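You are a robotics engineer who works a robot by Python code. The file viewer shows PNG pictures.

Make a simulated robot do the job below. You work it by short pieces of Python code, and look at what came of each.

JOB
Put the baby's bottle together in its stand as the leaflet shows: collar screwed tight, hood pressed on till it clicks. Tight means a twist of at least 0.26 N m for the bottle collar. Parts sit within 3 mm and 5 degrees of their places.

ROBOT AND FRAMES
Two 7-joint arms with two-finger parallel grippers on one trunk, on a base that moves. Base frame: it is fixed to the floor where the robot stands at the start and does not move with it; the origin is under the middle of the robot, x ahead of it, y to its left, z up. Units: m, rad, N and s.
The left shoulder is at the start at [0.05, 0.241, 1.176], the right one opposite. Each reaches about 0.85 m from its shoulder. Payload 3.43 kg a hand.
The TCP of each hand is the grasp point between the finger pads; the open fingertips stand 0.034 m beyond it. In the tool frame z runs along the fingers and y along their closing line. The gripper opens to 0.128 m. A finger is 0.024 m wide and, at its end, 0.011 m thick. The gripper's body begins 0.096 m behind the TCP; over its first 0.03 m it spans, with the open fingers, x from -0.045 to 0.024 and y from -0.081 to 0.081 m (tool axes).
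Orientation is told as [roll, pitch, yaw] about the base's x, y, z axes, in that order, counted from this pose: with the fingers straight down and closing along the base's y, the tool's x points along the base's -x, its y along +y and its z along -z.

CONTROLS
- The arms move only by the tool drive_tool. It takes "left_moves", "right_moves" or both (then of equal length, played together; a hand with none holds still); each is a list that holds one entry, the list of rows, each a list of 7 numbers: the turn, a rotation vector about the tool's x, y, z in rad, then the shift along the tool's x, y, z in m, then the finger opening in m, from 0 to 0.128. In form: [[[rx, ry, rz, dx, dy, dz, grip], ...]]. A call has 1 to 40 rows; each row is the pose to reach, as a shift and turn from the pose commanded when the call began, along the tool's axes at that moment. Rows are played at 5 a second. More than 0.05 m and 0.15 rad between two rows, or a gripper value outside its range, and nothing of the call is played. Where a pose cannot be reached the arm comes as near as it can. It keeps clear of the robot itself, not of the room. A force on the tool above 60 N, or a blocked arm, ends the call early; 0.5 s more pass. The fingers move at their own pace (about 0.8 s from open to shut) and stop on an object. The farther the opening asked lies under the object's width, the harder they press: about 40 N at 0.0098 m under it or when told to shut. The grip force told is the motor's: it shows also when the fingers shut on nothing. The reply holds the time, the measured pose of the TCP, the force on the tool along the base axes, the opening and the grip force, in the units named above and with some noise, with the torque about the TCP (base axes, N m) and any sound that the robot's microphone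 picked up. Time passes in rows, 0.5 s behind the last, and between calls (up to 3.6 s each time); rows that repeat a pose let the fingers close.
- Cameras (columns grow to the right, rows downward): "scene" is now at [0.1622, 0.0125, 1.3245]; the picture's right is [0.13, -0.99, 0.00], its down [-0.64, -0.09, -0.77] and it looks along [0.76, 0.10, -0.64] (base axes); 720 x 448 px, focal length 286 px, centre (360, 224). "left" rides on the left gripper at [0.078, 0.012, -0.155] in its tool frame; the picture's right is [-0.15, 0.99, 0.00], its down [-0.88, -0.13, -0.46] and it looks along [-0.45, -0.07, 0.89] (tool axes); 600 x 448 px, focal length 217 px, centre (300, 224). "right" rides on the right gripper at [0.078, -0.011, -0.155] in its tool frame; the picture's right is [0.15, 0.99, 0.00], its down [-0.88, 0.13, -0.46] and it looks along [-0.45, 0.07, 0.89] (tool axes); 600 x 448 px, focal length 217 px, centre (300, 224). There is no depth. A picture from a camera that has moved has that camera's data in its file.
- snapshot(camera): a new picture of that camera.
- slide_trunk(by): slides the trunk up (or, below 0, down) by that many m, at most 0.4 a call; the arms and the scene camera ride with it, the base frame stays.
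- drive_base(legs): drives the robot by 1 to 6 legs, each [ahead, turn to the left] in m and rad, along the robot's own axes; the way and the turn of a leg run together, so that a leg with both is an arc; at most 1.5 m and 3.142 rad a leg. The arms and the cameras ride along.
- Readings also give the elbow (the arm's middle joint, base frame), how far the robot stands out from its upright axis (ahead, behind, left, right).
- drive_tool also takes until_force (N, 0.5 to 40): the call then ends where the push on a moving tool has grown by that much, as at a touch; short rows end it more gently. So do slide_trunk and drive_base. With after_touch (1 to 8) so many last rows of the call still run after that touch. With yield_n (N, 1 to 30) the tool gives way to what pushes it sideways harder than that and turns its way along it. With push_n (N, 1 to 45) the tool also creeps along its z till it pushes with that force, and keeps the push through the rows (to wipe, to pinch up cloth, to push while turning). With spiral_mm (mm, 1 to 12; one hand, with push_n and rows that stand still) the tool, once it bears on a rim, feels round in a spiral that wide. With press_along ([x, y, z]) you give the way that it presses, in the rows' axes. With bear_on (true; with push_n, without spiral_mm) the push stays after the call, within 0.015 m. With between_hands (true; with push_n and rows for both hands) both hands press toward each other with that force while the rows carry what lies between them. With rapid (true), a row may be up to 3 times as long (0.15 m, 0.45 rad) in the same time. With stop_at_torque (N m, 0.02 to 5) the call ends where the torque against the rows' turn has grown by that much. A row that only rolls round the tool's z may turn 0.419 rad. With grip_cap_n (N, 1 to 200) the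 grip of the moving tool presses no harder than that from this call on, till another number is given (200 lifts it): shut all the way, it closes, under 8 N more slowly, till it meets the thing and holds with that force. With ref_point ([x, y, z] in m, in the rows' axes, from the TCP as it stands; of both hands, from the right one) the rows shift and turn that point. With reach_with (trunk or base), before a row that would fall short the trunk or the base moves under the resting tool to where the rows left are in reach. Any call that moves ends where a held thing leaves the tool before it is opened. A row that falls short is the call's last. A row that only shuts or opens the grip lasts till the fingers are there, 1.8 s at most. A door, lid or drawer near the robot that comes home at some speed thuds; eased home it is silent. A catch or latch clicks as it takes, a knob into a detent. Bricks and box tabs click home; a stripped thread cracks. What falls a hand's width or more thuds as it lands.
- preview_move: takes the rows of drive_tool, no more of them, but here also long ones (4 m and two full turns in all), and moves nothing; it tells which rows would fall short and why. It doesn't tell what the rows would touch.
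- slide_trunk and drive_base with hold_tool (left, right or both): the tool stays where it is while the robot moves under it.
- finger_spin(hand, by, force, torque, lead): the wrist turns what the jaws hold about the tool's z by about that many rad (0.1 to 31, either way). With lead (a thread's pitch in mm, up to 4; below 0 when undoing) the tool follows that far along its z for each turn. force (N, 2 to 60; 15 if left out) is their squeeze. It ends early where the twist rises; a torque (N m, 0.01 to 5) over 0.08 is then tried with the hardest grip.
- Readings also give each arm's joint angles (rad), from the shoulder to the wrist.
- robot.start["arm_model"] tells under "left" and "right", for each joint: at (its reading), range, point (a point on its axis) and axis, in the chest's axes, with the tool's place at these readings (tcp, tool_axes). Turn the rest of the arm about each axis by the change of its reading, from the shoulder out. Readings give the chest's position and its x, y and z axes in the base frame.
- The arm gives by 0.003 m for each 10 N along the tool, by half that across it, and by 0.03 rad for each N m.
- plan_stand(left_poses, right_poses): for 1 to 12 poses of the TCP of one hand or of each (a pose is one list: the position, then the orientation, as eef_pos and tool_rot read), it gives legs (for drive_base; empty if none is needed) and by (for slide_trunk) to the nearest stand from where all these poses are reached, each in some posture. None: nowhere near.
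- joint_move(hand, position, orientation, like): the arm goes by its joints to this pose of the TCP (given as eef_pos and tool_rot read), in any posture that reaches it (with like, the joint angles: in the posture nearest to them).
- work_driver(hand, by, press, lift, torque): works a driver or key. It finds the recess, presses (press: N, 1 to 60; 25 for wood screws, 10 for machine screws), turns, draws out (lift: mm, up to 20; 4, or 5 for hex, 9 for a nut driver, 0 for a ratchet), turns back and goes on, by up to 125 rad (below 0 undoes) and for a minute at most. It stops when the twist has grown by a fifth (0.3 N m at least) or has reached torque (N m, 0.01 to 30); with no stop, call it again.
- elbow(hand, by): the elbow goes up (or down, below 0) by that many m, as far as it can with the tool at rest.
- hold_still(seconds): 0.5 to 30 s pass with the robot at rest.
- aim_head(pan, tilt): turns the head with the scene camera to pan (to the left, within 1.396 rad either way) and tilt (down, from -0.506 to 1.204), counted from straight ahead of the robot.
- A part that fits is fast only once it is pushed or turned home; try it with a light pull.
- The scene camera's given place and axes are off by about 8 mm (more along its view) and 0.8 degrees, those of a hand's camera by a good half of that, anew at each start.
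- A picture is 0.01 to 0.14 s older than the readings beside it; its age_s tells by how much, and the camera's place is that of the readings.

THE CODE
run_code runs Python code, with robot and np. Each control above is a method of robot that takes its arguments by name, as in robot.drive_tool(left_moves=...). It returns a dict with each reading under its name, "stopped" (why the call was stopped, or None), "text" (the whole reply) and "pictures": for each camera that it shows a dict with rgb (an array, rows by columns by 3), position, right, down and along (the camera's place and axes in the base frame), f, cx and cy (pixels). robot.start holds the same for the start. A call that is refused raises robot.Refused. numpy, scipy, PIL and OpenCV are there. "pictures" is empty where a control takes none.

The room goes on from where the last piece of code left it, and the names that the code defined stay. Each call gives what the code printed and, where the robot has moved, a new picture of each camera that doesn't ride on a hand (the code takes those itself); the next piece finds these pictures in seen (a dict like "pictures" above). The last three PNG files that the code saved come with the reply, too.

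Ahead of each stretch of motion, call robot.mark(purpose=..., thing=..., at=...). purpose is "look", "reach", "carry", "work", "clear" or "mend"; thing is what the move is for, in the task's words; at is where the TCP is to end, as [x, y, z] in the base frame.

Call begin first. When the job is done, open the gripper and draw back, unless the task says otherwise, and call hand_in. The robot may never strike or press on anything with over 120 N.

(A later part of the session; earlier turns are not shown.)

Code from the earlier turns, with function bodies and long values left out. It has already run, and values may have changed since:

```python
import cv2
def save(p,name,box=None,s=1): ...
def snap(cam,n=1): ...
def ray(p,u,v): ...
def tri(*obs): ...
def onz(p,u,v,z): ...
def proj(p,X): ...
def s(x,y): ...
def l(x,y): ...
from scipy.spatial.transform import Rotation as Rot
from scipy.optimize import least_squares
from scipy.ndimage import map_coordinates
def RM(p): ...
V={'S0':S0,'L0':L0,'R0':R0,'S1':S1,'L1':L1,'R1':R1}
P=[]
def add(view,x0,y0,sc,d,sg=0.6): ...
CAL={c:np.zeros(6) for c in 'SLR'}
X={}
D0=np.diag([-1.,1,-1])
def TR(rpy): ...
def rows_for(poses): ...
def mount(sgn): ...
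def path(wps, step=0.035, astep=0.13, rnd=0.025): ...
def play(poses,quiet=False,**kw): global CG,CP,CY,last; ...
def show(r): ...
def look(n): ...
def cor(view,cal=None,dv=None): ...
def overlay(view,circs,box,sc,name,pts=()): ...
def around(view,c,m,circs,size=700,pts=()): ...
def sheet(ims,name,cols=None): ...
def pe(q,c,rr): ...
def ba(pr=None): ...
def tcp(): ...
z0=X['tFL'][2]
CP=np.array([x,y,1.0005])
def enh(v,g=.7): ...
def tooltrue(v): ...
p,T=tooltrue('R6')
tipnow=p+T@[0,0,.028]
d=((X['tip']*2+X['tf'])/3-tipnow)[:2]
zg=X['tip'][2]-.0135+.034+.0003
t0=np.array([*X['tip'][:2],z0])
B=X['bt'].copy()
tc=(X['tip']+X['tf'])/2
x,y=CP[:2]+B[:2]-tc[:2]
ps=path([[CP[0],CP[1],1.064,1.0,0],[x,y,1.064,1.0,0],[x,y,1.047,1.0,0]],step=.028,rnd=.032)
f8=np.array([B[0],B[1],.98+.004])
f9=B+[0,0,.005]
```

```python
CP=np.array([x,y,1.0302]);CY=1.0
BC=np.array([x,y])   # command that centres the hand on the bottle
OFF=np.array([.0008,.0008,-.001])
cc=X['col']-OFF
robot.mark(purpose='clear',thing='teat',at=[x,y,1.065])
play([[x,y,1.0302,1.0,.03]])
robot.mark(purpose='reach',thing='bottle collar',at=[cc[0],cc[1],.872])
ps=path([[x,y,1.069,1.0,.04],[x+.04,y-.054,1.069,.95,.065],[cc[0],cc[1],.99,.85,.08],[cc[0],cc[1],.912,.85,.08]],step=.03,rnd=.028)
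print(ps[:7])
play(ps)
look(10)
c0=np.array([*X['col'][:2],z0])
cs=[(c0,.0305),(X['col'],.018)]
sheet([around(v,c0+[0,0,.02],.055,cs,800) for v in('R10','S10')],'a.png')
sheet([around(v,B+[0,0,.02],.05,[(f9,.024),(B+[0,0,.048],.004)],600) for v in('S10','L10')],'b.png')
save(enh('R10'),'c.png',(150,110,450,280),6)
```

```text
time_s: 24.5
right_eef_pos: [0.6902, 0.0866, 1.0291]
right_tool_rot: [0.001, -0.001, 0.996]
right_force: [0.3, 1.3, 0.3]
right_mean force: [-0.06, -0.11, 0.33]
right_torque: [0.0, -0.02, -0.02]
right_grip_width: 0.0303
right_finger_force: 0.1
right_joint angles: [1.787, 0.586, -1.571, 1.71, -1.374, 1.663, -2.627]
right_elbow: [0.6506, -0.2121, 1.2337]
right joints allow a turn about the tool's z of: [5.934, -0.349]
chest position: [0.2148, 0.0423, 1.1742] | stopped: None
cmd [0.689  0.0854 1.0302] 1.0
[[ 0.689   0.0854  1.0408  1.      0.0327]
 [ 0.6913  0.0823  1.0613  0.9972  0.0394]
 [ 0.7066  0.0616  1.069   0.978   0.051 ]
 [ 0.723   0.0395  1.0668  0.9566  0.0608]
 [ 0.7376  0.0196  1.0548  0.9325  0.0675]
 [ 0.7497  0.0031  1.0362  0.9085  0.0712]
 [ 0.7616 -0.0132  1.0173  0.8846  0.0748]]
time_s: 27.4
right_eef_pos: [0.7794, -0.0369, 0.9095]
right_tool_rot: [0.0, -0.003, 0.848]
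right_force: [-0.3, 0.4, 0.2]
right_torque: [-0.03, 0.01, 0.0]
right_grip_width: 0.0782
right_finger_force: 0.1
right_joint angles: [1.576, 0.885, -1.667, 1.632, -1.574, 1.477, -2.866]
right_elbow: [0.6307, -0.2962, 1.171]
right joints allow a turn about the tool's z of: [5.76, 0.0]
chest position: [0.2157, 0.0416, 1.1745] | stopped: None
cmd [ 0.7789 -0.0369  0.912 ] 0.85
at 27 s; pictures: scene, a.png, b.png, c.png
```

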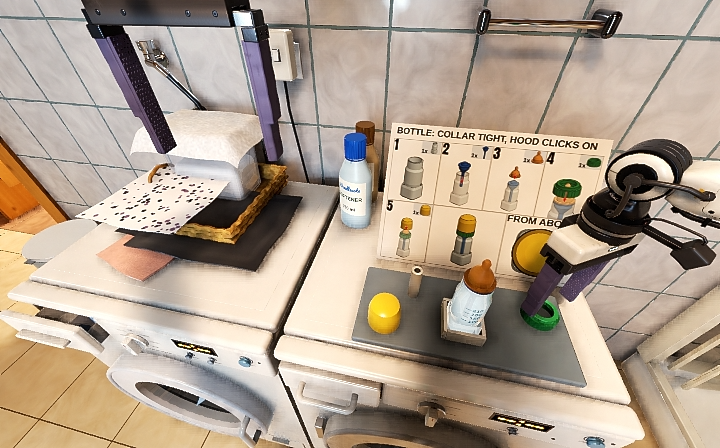

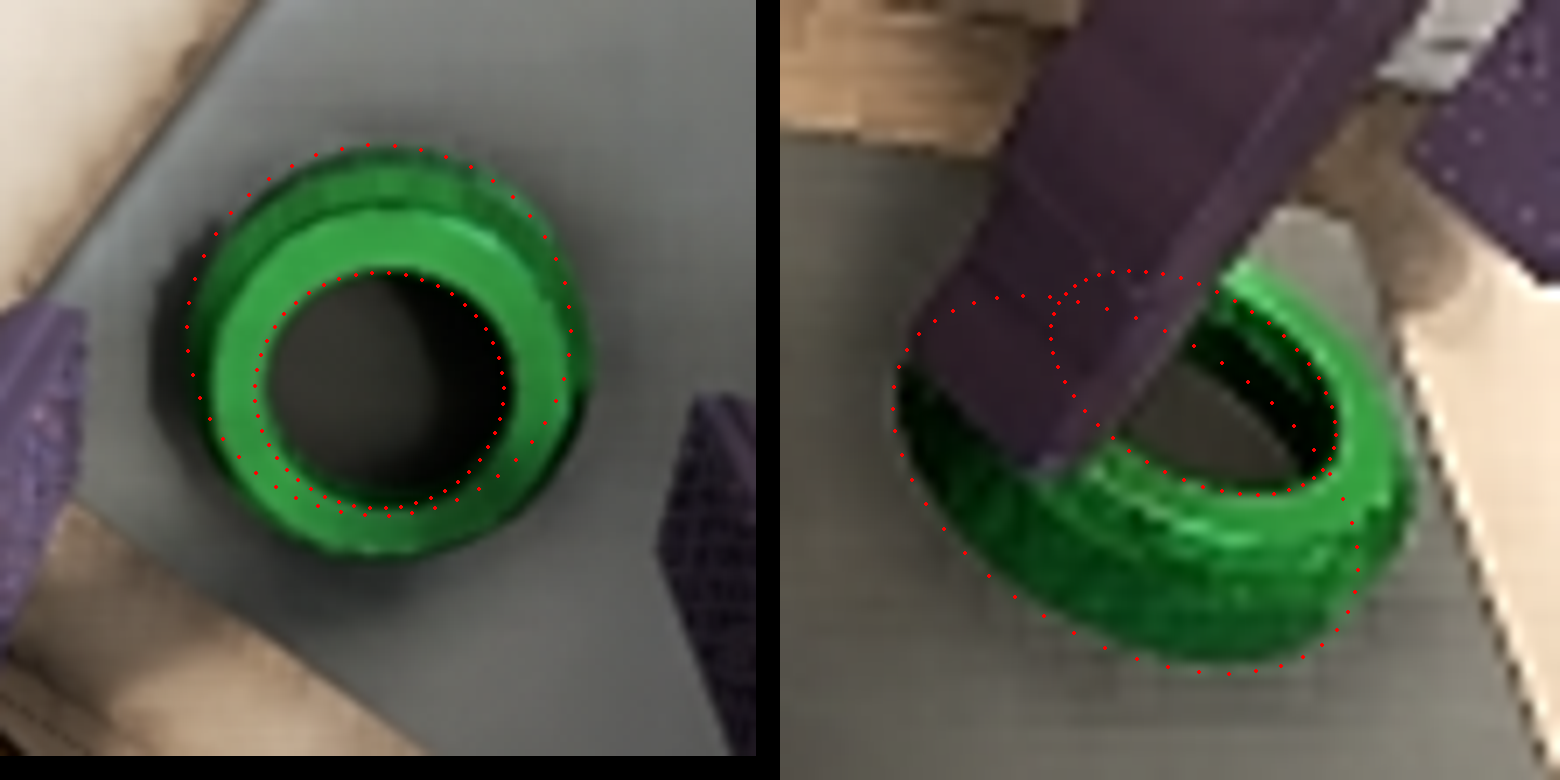

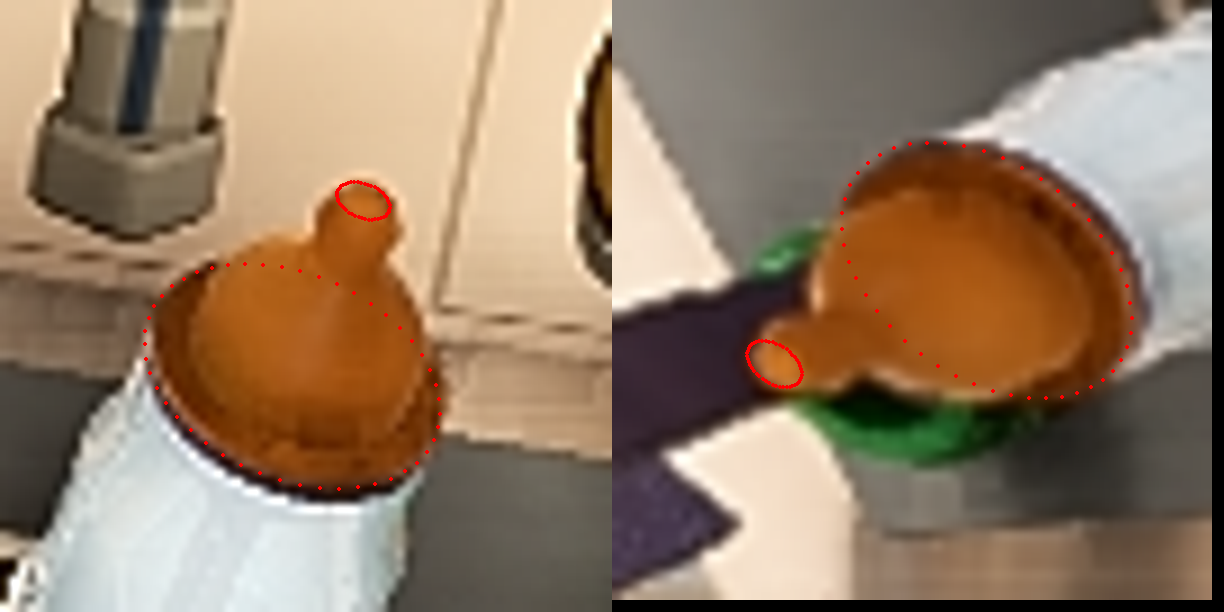

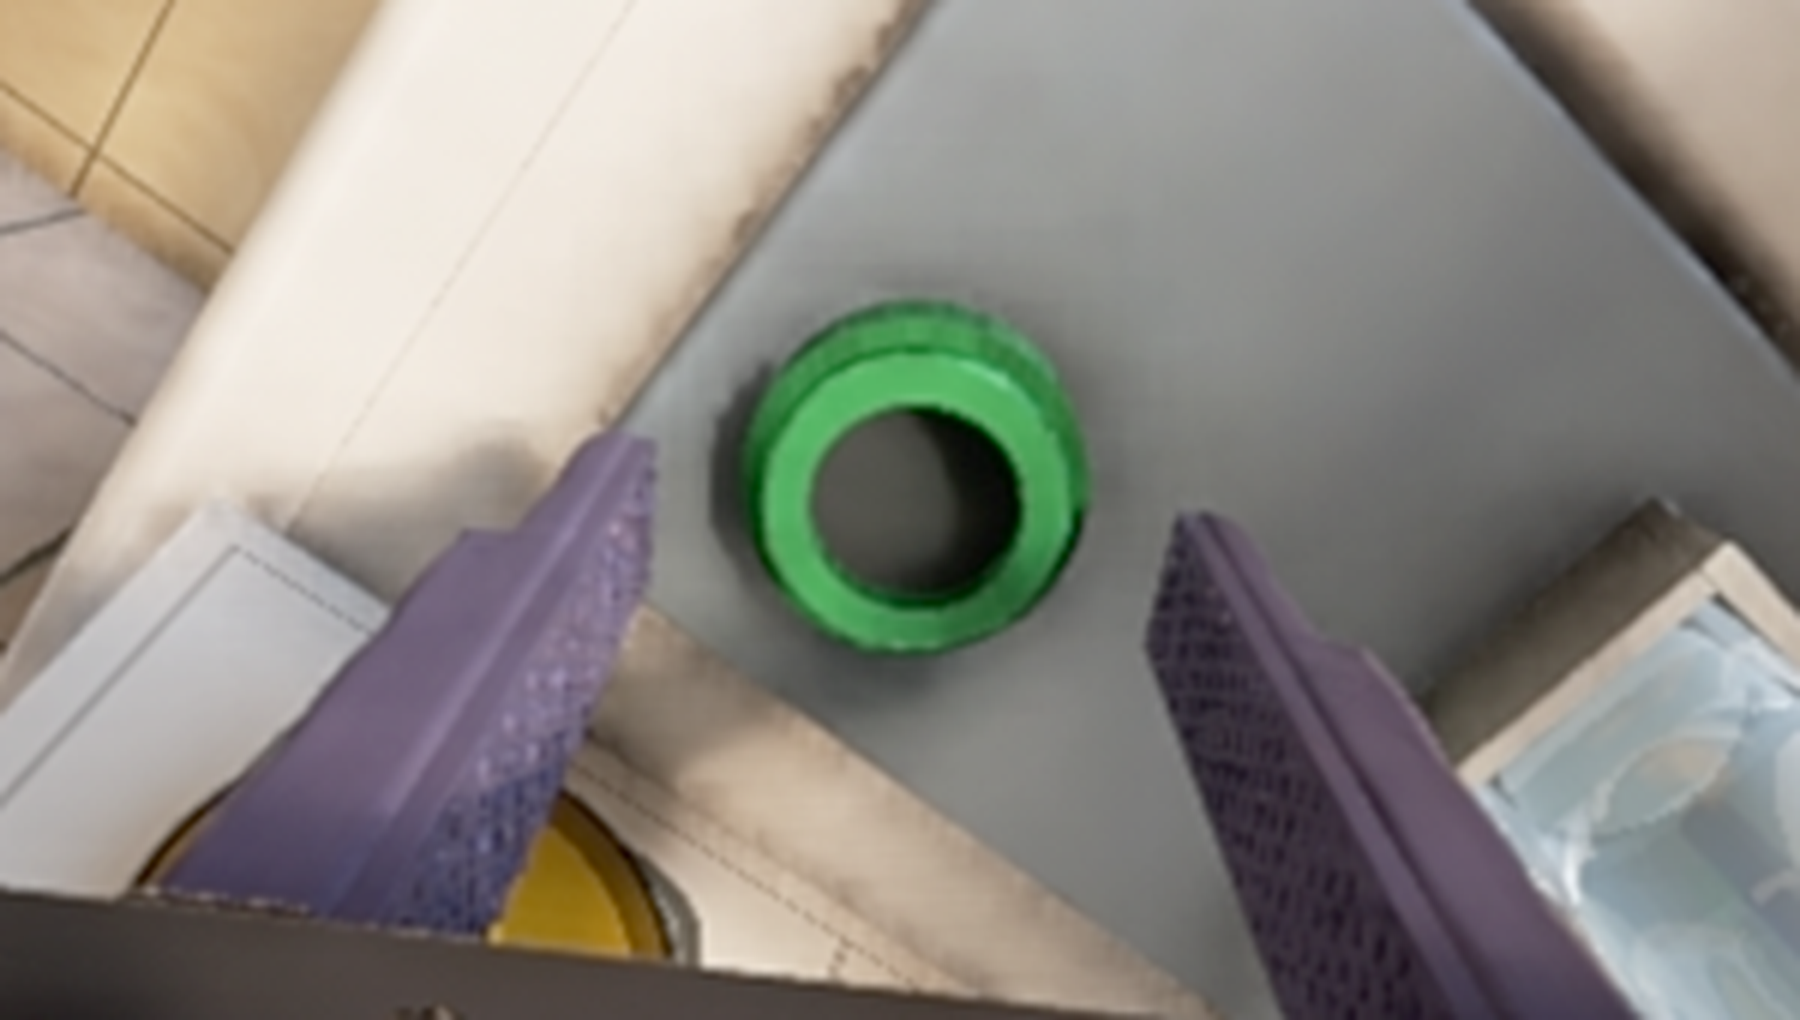

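```python
add('R10',150,110,6,dict(col=(916,506),sFR=(1730,540),lfBR=(235,546),lfM=(849,940),sBR=(1453,774)),.4)
ba(['bt','hood','col','tFL'])
p,T=tooltrue('R10');print(p,Rot.from_matrix(T@D0).as_euler('xyz'));tipnow=p+T@[0,0,.028]
d=(X['col']-tipnow)[:2];print(d);assert np.linalg.norm(d)<.003
x,y=CP[:2]+d;zg=CP[2]+(z0+.0035+.034-p[2]);print(zg);assert .871<zg<.877
robot.mark(purpose='reach',thing='bottle collar',at=[x,y,zg])
play(np.vstack([path([[x,y,zg,.8,.074]],step=.018),[[x,y,zg,.8,0]]]),grip_cap_n=30)
look(11)
cs=[(c0,.0305),(X['col'],.018)]
sheet([around(v,c0+[0,0,.02],.055,cs,800) for v in('R11','S11')],'a.png')
```

```text
rms 1.1074292278642355 16.17684367374835
bt [0.6896 0.0865 0.961 ] [0.0005 0.0004 0.001 ]
col [ 0.7787 -0.0358  0.8597] [0.0007 0.0006 0.0011]
hood [0.6329 0.2143 0.8828] [0.0006 0.0006 0.0012]
tFL [0.5741 0.2489 0.8347] [0.0007 0.0007 0.0011]
[ 0.7799 -0.036   0.9105] [-0.     -0.0031  0.845 ]
[-0.0013  0.0001]
0.8733206465320996
time_s: 29.9
right_eef_pos: [0.777, -0.0354, 0.8726]
right_tool_rot: [0.0, 0.004, 0.802]
right_force: [-0.4, 0.9, 1.0]
right_torque: [0.02, 0.0, 0.03]
right_grip_width: 0.0589
right_finger_force: 28.0
right_joint angles: [1.506, 0.873, -1.688, 1.614, -1.62, 1.408, -2.815]
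right_elbow: [0.6351, -0.2978, 1.1556]
right joints allow a turn about the tool's z of: [5.76, -0.175]
chest position: [0.2157, 0.0416, 1.1745] | stopped: None
cmd [ 0.7776 -0.0367  0.8733] 0.8
at 30 s; pictures: scene, a.png
```

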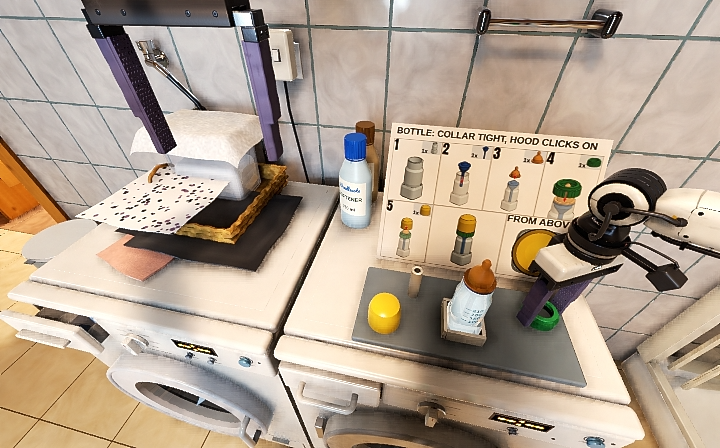

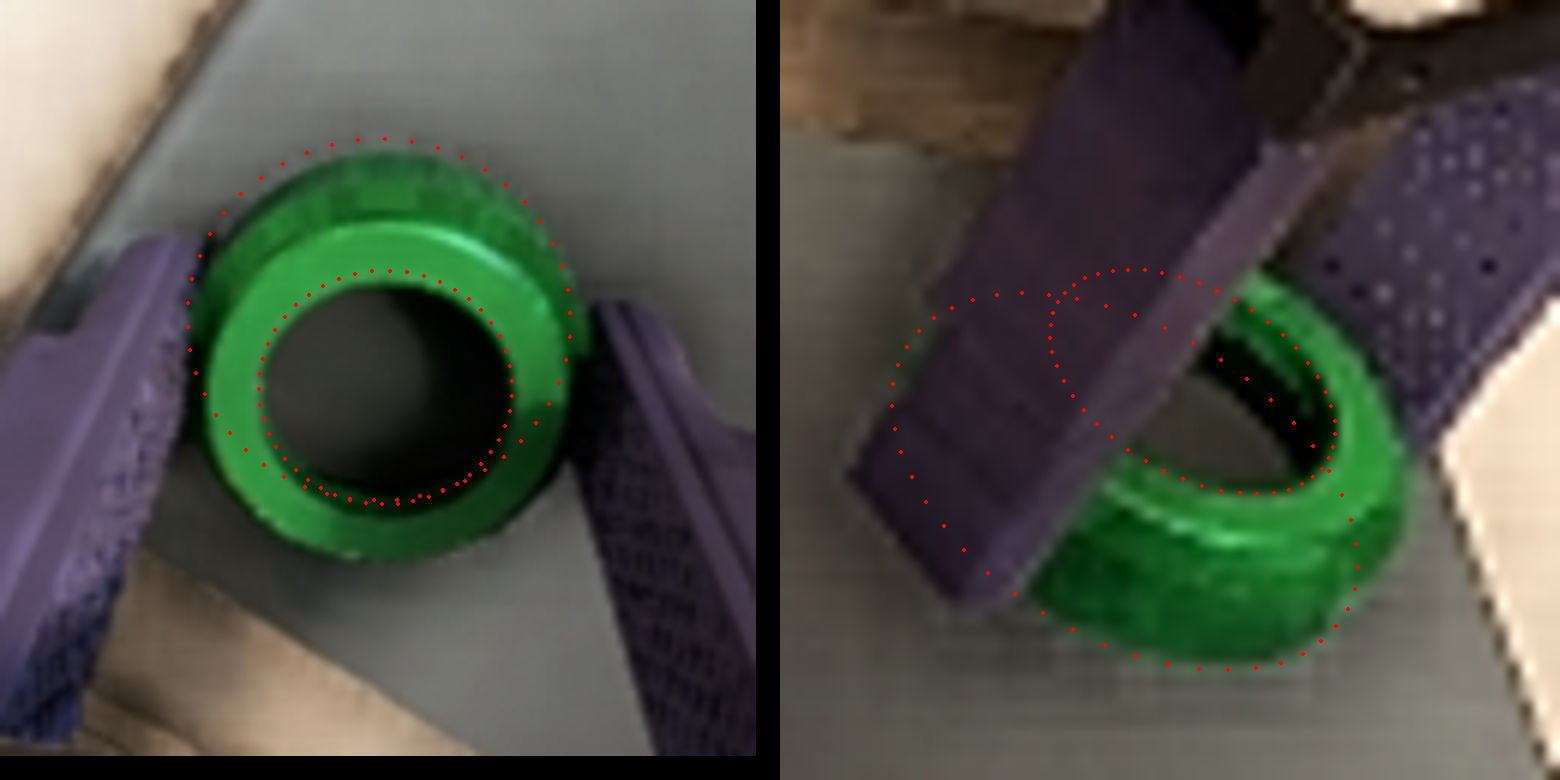

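```python
P[:]=[o for o in P if not(o[0]=='sBR' and o[1]=='R10')]
def fitc(q,img,c,rr,chan,sign,w=3.0,ang=None,fixr=False):
    # fit a circle in the plane z=c[2] of q's frame to the edge of a colour channel
    c=np.array(c,float);I=chan(img.astype(float))
    t=np.linspace(0,2*np.pi,90,endpoint=False) if ang is None else np.radians(ang)
    e=np.stack([np.cos(t),np.sin(t),0*t],1)
    for it in range(3):
        uv=proj(q,c+rr*e);n=proj(q,c+(rr+1e-4)*e)-uv;n/=np.linalg.norm(n,axis=1)[:,None]
        ss=np.arange(-w,w+.01,.1);pts=[]
        for a,b in zip(uv,n):
            f=lambda o:map_coordinates(I,((a+np.outer(ss+o,b))-.5)[:,::-1].T,order=1)
            g=np.maximum(sign*(f(.6)-f(-.6)),0);k=g.argmax();m=(abs(ss-ss[k])<1.2)*np.maximum(g-.4*g[k],0)
            if m.sum()>0: pts.append(onz(q,*(a+b*(m@ss)/m.sum()),c[2])[:2])
        pts=np.array(pts)
        o=least_squares(lambda z:(np.linalg.norm(pts-z[:2],axis=1)-(rr if fixr else z[2]))*1e3,[*c[:2],rr],loss='cauchy',f_scale=.2,x_scale=1e-3)
        c[:2]=o.x[:2];rr=o.x[2];w=max(1.5,w-.8)
    return c,rr,np.median(abs(o.fun))
green=lambda a:a[...,1]
c11,r11,e=fitc(cor('R11'),V['R11']['rgb'],X['col'],.018,green,1,4);print(c11,r11,e)
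for v in('R2','R3','R4','R6','R10','S1'):
    cq,rq,e=fitc(cor(v),V[v]['rgb'],X['col'],.018,green,1);u=pe(cor(v),cq,rq);print(v,cq,rq,e,u,[o[2:4] for o in P if o[:2]==('col',v)])
    P[:]=[o for o in P if o[:2]!=('col',v)]+[('col',v,*u,.25)]
ba(['bt','hood','col','tFL']);print(CAL)
for zt in(.011,.013,.015): print(fitc(cor('Rt'),V['R11']['rgb'],[0,0,zt],.018,green,1,4))
save(enh('R11'),'c.png',(150,110,500,290),5)
```

```text
[ 0.7797 -0.0341  0.8597] 0.018335483606894923 0.07107699085233746
R2 [ 0.7788 -0.0362  0.8597] 0.018158159411162188 0.06748269776530973 [135.4699  42.5391] [(135.8, 43.2)]
R3 [ 0.7788 -0.0361  0.8597] 0.018219957996134642 0.07294686531465581 [109.7084  31.6969] [(110.25, 31.75)]
R4 [ 0.7785 -0.0358  0.8597] 0.017965033340140917 0.10400798579175523 [216.1846 129.3308] [(215.75, 129.0)]
R6 [ 0.7786 -0.0356  0.8597] 0.018174453376697413 0.0677662109934904 [204.2617 174.0026] [(204.0, 173.66666666666666)]
R10 [ 0.779  -0.0354  0.8597] 0.018210231264352946 0.08065166734876755 [302.5855 194.5817] [(302.66666666666663, 194.33333333333331)]
S1 [ 0.7782 -0.0353  0.8597] 0.018263620089332022 0.17315947172221768 [542.4185 309.4595] [(542.1666666666666, 309.5)]
rms 0.5783330189154383 2.1035513677795357
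bt [0.6897 0.0866 0.9611] [0.0005 0.0004 0.001 ]
col [ 0.7787 -0.0356  0.8603] [0.0006 0.0005 0.001 ]
hood [0.633  0.2144 0.8828] [0.0006 0.0006 0.0012]
tFL [0.5743 0.249  0.8345] [0.0007 0.0007 0.0011]
{'S': array([-0.007 ,  0.004 ,  0.003 , -0.0007,  0.0094,  0.002 ]), 'L': array([ 0.0004, -0.0045,  0.0042, -0.0042, -0.0013,  0.009 ]), 'R': array([-0.0049, -0.002 ,  0.0017, -0.0011,  0.0046, -0.0004])}
(array([-0.0001, -0.0002,  0.011 ]), np.float64(0.018173905602755693), np.float64(0.0634060142347282))
(array([-0.001, -0.   ,  0.013]), np.float64(0.01839050067279196), np.float64(0.06463641190096459))
(array([-0.0019,  0.0001,  0.015 ]), np.float64(0.01860662276179342), np.float64(0.06542299503955497))
at 30 s; pictures: c.png
```

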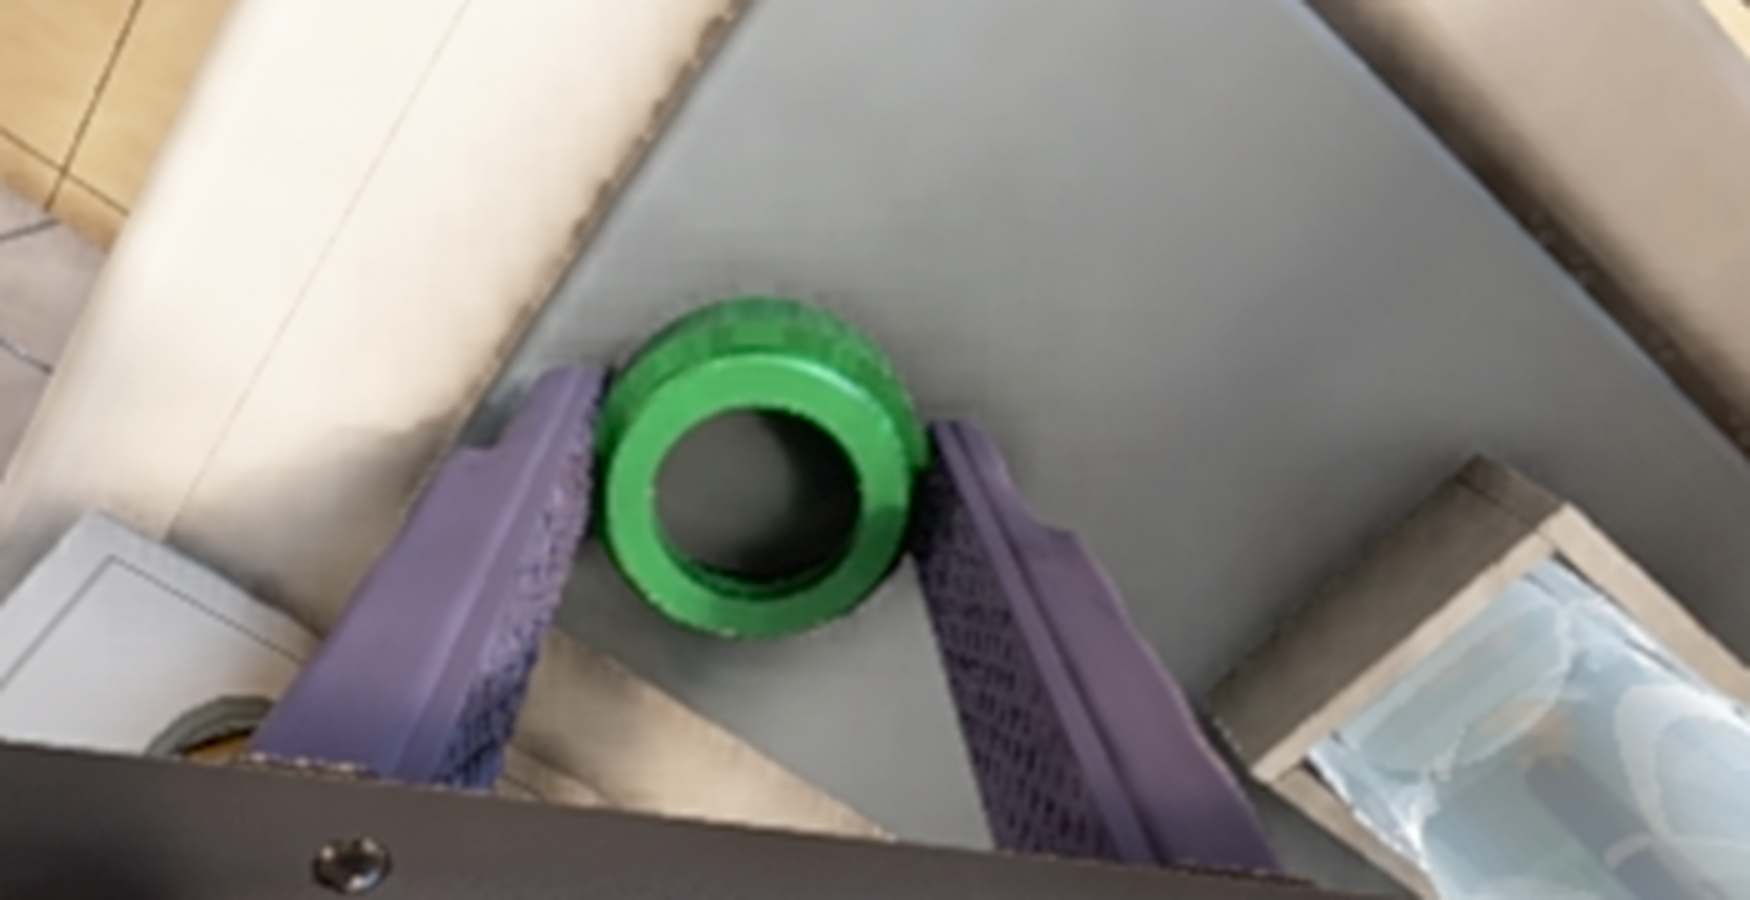

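```python
x,y=BC+[.0000,.0002]
robot.mark(purpose='carry',thing='bottle collar',at=[x,y,.99])
ps=path([[CP[0],CP[1],.93,.8,0],[CP[0]-.02,CP[1]+.027,1.072,.88,0],[x,y,1.072,1.2,0],[x,y,1.02,1.2,0]],step=.032,rnd=.035)
print(robot.preview_move(right_moves=rows_for(ps))['text'])
cl=[(round(float(np.hypot(p[0]-x,p[1]-y)),3),round(float(p[2]-.038),3)) for p in ps];print(cl)
assert all(zb>1.018 or d>.07 or d<.006 for d,zb in cl)
play(ps)
look(12)
B=X['bt'].copy()
ct=np.array([B[0],B[1],tcp()[2]-.012])
sheet([around(v,ct-[0,0,.02],.055,k,600) for k in([],[(ct,.0182),(ct-[0,0,.025],.030),(B+[0,0,.005],.024)]) for v in('R12','S12','L12')],'a.png',3)
print(fitc(cor('Rt'),V['R12']['rgb'],[0,0,.012],.018,lambda a:a[...,1]-a[...,0],1,3))
```

```text
every row is in reach
[(0.151, 0.847), (0.151, 0.871), (0.148, 0.902), (0.141, 0.932), (0.134, 0.962), (0.127, 0.993), (0.115, 1.021), (0.088, 1.034), (0.057, 1.034), (0.026, 1.033), (0.002, 1.018), (0.0, 0.994), (0.0, 0.982)]
time_s: 32.9
right_eef_pos: [0.6877, 0.0864, 1.0184]
right_tool_rot: [0.005, -0.001, 1.199]
right_force: [-0.8, 0.7, 0.3]
right_torque: [-0.01, -0.01, -0.01]
right_grip_width: 0.0589
right_finger_force: 27.2
right_joint angles: [1.761, 0.59, -1.567, 1.721, -1.393, 1.651, -2.824]
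right_elbow: [0.6546, -0.2088, 1.224]
right joints allow a turn about the tool's z of: [5.934, -0.175]
chest position: [0.2152, 0.0408, 1.1744] | stopped: None
cmd [0.689  0.0856 1.02  ] 1.2
(array([-0.0005, -0.0001,  0.012 ]), np.float64(0.018257901955500328), np.float64(0.10598247706801109))
at 33 s; pictures: scene, a.png
```

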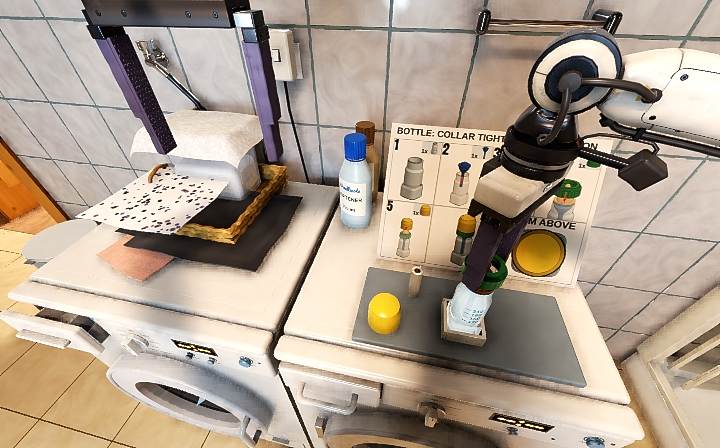

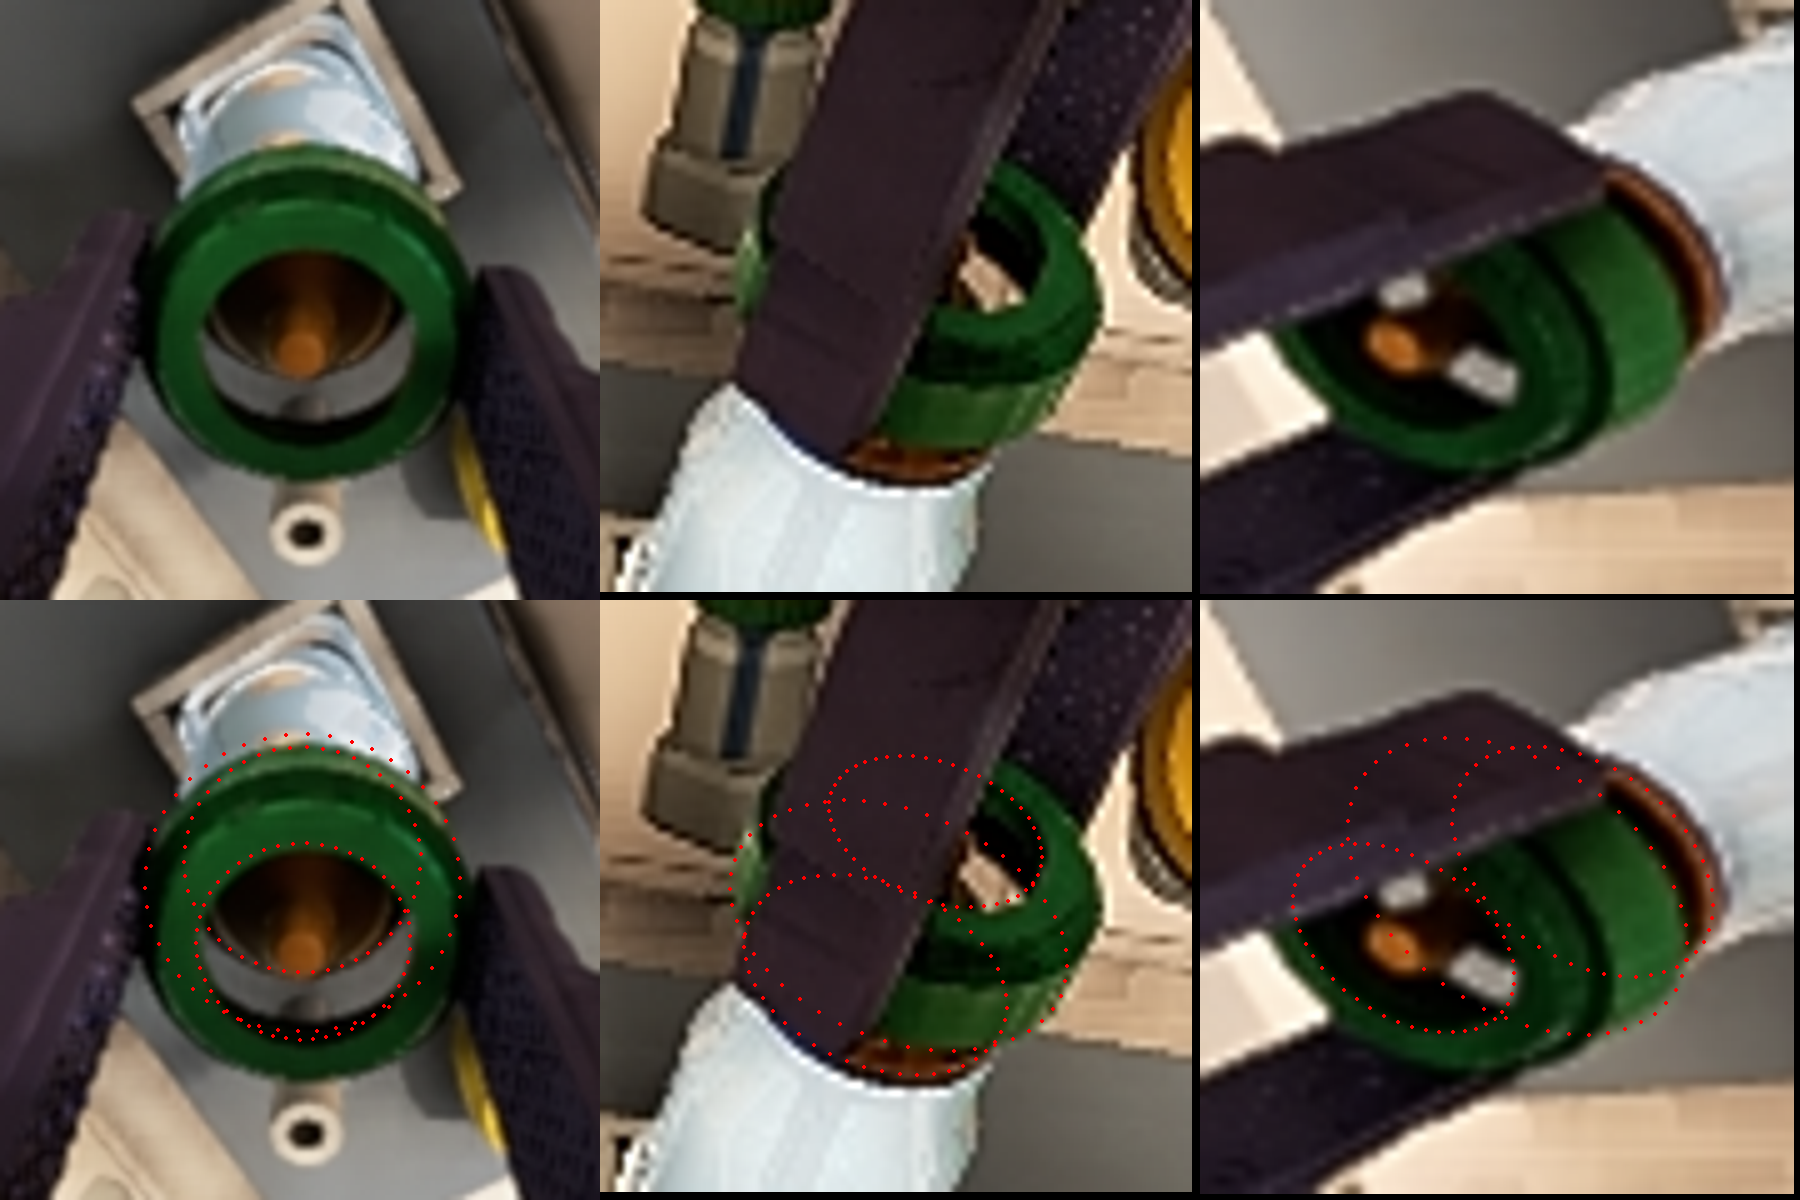

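```python
red=lambda a:a[...,0]
for zt in(.010,.012,.014):
    print('tip',fitc(cor('Rt'),V['R12']['rgb'],[-.001,-.0005,zt],.004,red,-1,1.6))
print('flange',fitc(cor('Rt'),V['R12']['rgb'],[0,0,.0525],.0238,lambda a:a[...,2],1,3,ang=np.arange(125,236,4),fixr=True))
print('flange in R9',fitc(cor('Rt'),V['R9']['rgb'],[0,0,.063],.0238,lambda a:a[...,0]-a[...,2],-1,3,ang=np.r_[-100:85:4,172:190:3]))
q=cor('Rt');q['rgb']=enh('R12')['rgb'];V['Rt']['rgb']=q['rgb']
overlay('Rt',[([-.0005,0,.012],.0182),([-.0005,0,.012],.004),([-.0005,0,.0525],.0238)],(260,170,345,250),12,'a.png')
```

```text
tip (array([-0.0001, -0.0011,  0.01  ]), np.float64(0.004109677336623906), np.float64(0.11974606096046281))
tip (array([-0.001, -0.001,  0.012]), np.float64(0.004157521356100892), np.float64(0.12132780250314777))
tip (array([-0.0019, -0.0009,  0.014 ]), np.float64(0.004207869278196052), np.float64(0.12210951510959779))
flange (array([-0.0013, -0.0012,  0.0525]), np.float64(0.0238), np.float64(0.13435723795276328))
flange in R9 (array([-0.001 ,  0.0002,  0.063 ]), np.float64(0.024004362018996223), np.float64(0.20361551467802663))
at 33 s; pictures: a.png
```

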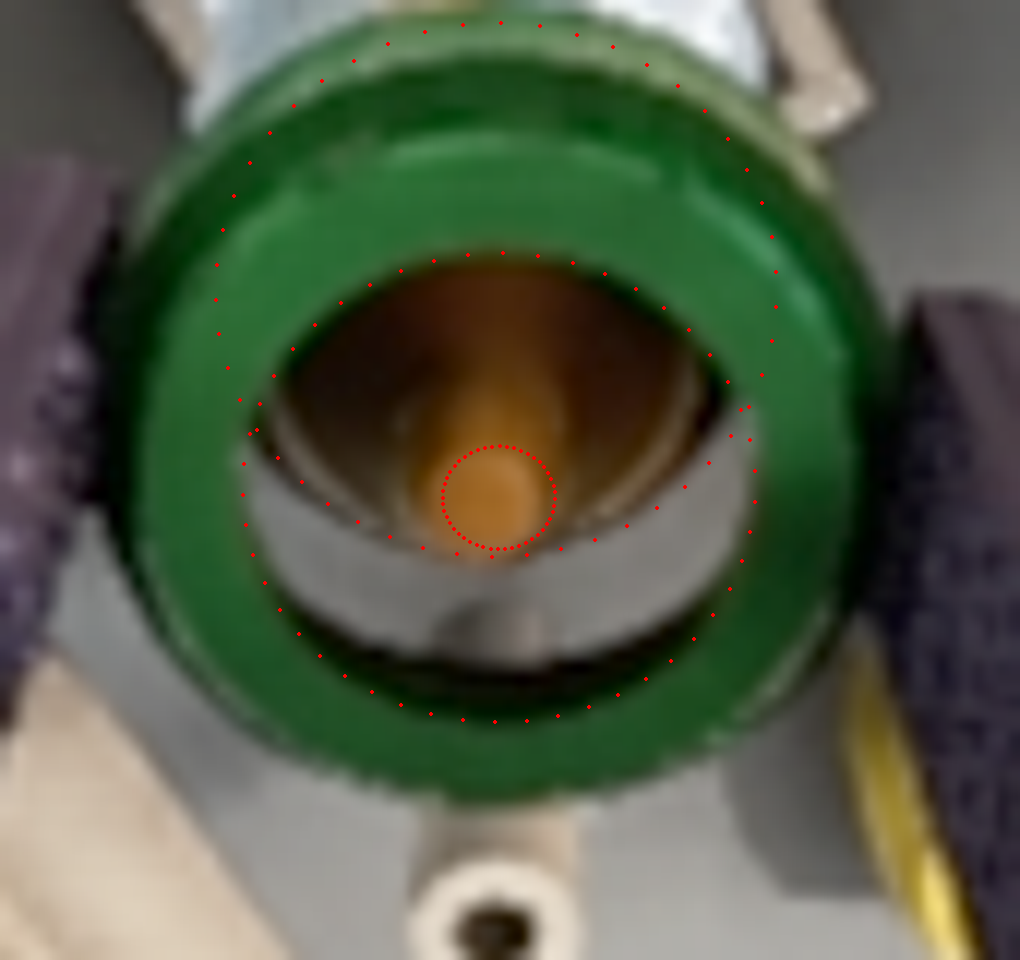

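```python
x,y=CP[:2]+[.0011,.0002]
zs=[1.016,1.011,1.006,1.002,.999,.9965,.994,.992,.990,.988,.986,.984]
play([[x,y,z,1.2,0] for z in zs],until_force=4)
look(13)
ct=np.array([B[0],B[1],tcp()[2]-.012])
sheet([around(v,ct-[0,0,.01],.055,k,600) for k in([],[(ct,.0182),(ct-[0,0,.025],.030)]) for v in('R13','S13','L13')],'a.png',3)
print(fitc(cor('Rt'),V['R13']['rgb'],[0,0,.012],.018,lambda a:a[...,1]-a[...,0],1,3))
```

```text
time_s: 34.7
right_eef_pos: [0.6912, 0.0869, 0.9987]
right_tool_rot: [0.005, -0.001, 1.199]
right_force: [-0.2, 0.1, -0.6]
right_torque: [0.0, 0.0, -0.01]
right_grip_width: 0.0589
right_finger_force: 27.9
right_joint angles: [1.726, 0.593, -1.583, 1.726, -1.426, 1.621, -2.824]
right_elbow: [0.6554, -0.2098, 1.2152]
right joints allow a turn about the tool's z of: [6.109, -0.175]
chest position: [0.2152, 0.0408, 1.1743]
stopped in row 6 (right hand): the force on the tool changed by as much as was asked; the commanded pose now lies on the row's line, as far along as the tool got | stopped: stopped in row 6 (right hand): the force on the tool changed by as much as was asked; the commanded pose now lies on the row's line, as far along as the tool got
cmd [0.6912 0.0869 0.9987] 1.1989999999999998
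(array([-0.0005,  0.0001,  0.012 ]), np.float64(0.018235222253337117), np.float64(0.10713973037269377))
at 35 s; pictures: scene, a.png
```

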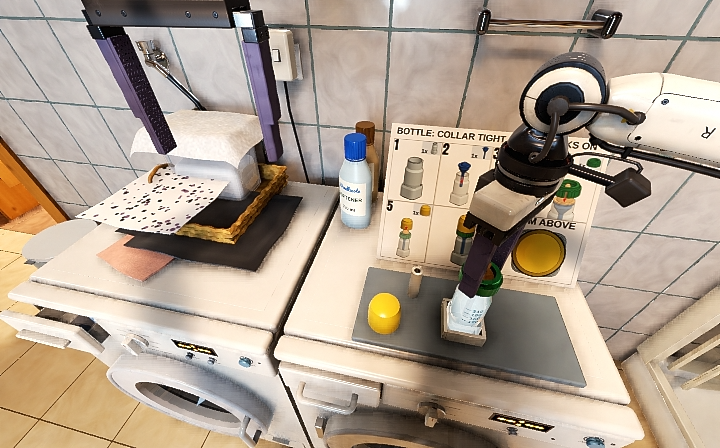

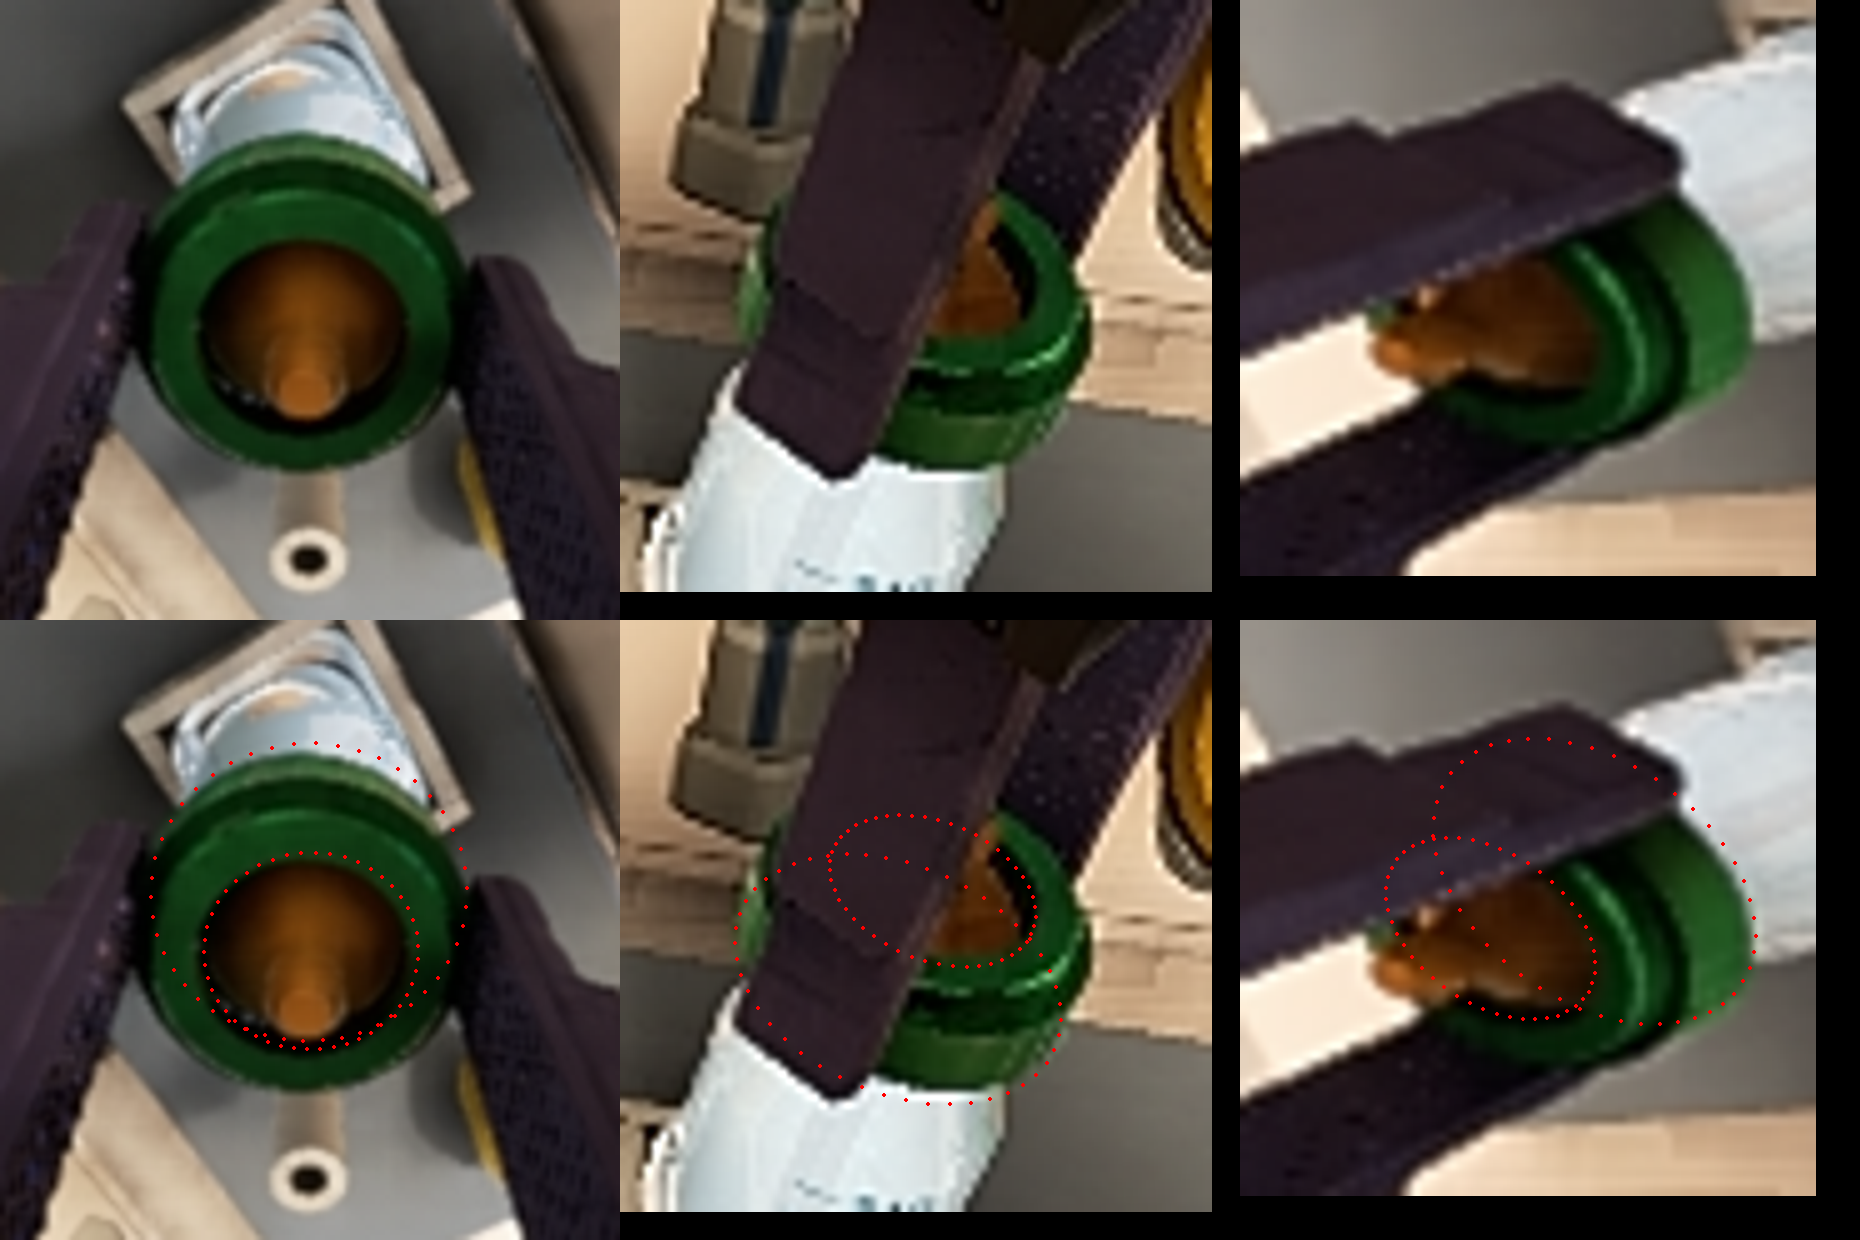

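```python
CP=np.array([x,y,.9997]);CY=1.2
for zt in(-.010,-.008):
    print('tip',fitc(cor('Rt'),V['R13']['rgb'],[-.0005,0,zt],.004,red,-1,1.4))
V['Rt']['rgb']=enh('R13')['rgb']
overlay('Rt',[([-.0005,0,.012],.0182),([-.0005,0,-.008],.004),([-.0005,0,.0328],.0238),([-.0005,0,.07],.029)],(250,140,355,270),10,'a.png')
save(V['R13'],'b.png',None,3)
# register the static cameras to their first pictures
for a,b,bx in(('S2','S13',(slice(260,350),slice(340,440))),('S2','S13',(slice(345,440),slice(400,620))),('L1','L13',(slice(110,190),slice(160,300))),('L1','L13',(slice(110,165),slice(10,120)))):
    A=V[a]['rgb'][bx].mean(2).astype(np.float32);Bq=V[b]['rgb'][bx].mean(2).astype(np.float32)
    print(a,b,cv2.findTransformECC(A,Bq,np.eye(2,3,dtype=np.float32),cv2.MOTION_TRANSLATION)[1][:,2])
lum=lambda a:a.mean(-1)
for v in('R2','R3'):
    print(v,'outer',fitc(cor(v),V[v]['rgb'],B,.0243,lambda a:a[...,2],-1,3,ang=np.arange(-110,50,3)),'inner',fitc(cor(v),V[v]['rgb'],B,.02,lum,1,2.5))
```

```text
tip (array([ 0.0008,  0.0002, -0.01  ]), np.float64(0.004335614774175655), np.float64(0.1701567293889471))
tip (array([-0.0002,  0.0003, -0.008 ]), np.float64(0.004392846266563828), np.float64(0.17535639805891937))
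S2 S13 [-0.0367 -0.2213]
S2 S13 [ 0.346  -0.2105]
L1 L13 [-0.0865 -0.0823]
L1 L13 [-0.2554 -0.1573]
R2 outer (array([0.6896, 0.0868, 0.9611]), np.float64(0.024683824280816977), np.float64(0.051136286237020434)) inner (array([0.6901, 0.0861, 0.9611]), np.float64(0.02043883875043564), np.float64(0.09298260151507053))
R3 outer (array([0.6897, 0.087 , 0.9611]), np.float64(0.024508938523495418), np.float64(0.05012502829738162)) inner (array([0.6902, 0.0863, 0.9611]), np.float64(0.020533421405501233), np.float64(0.11131828476396155))
at 35 s; pictures: a.png, b.png
```

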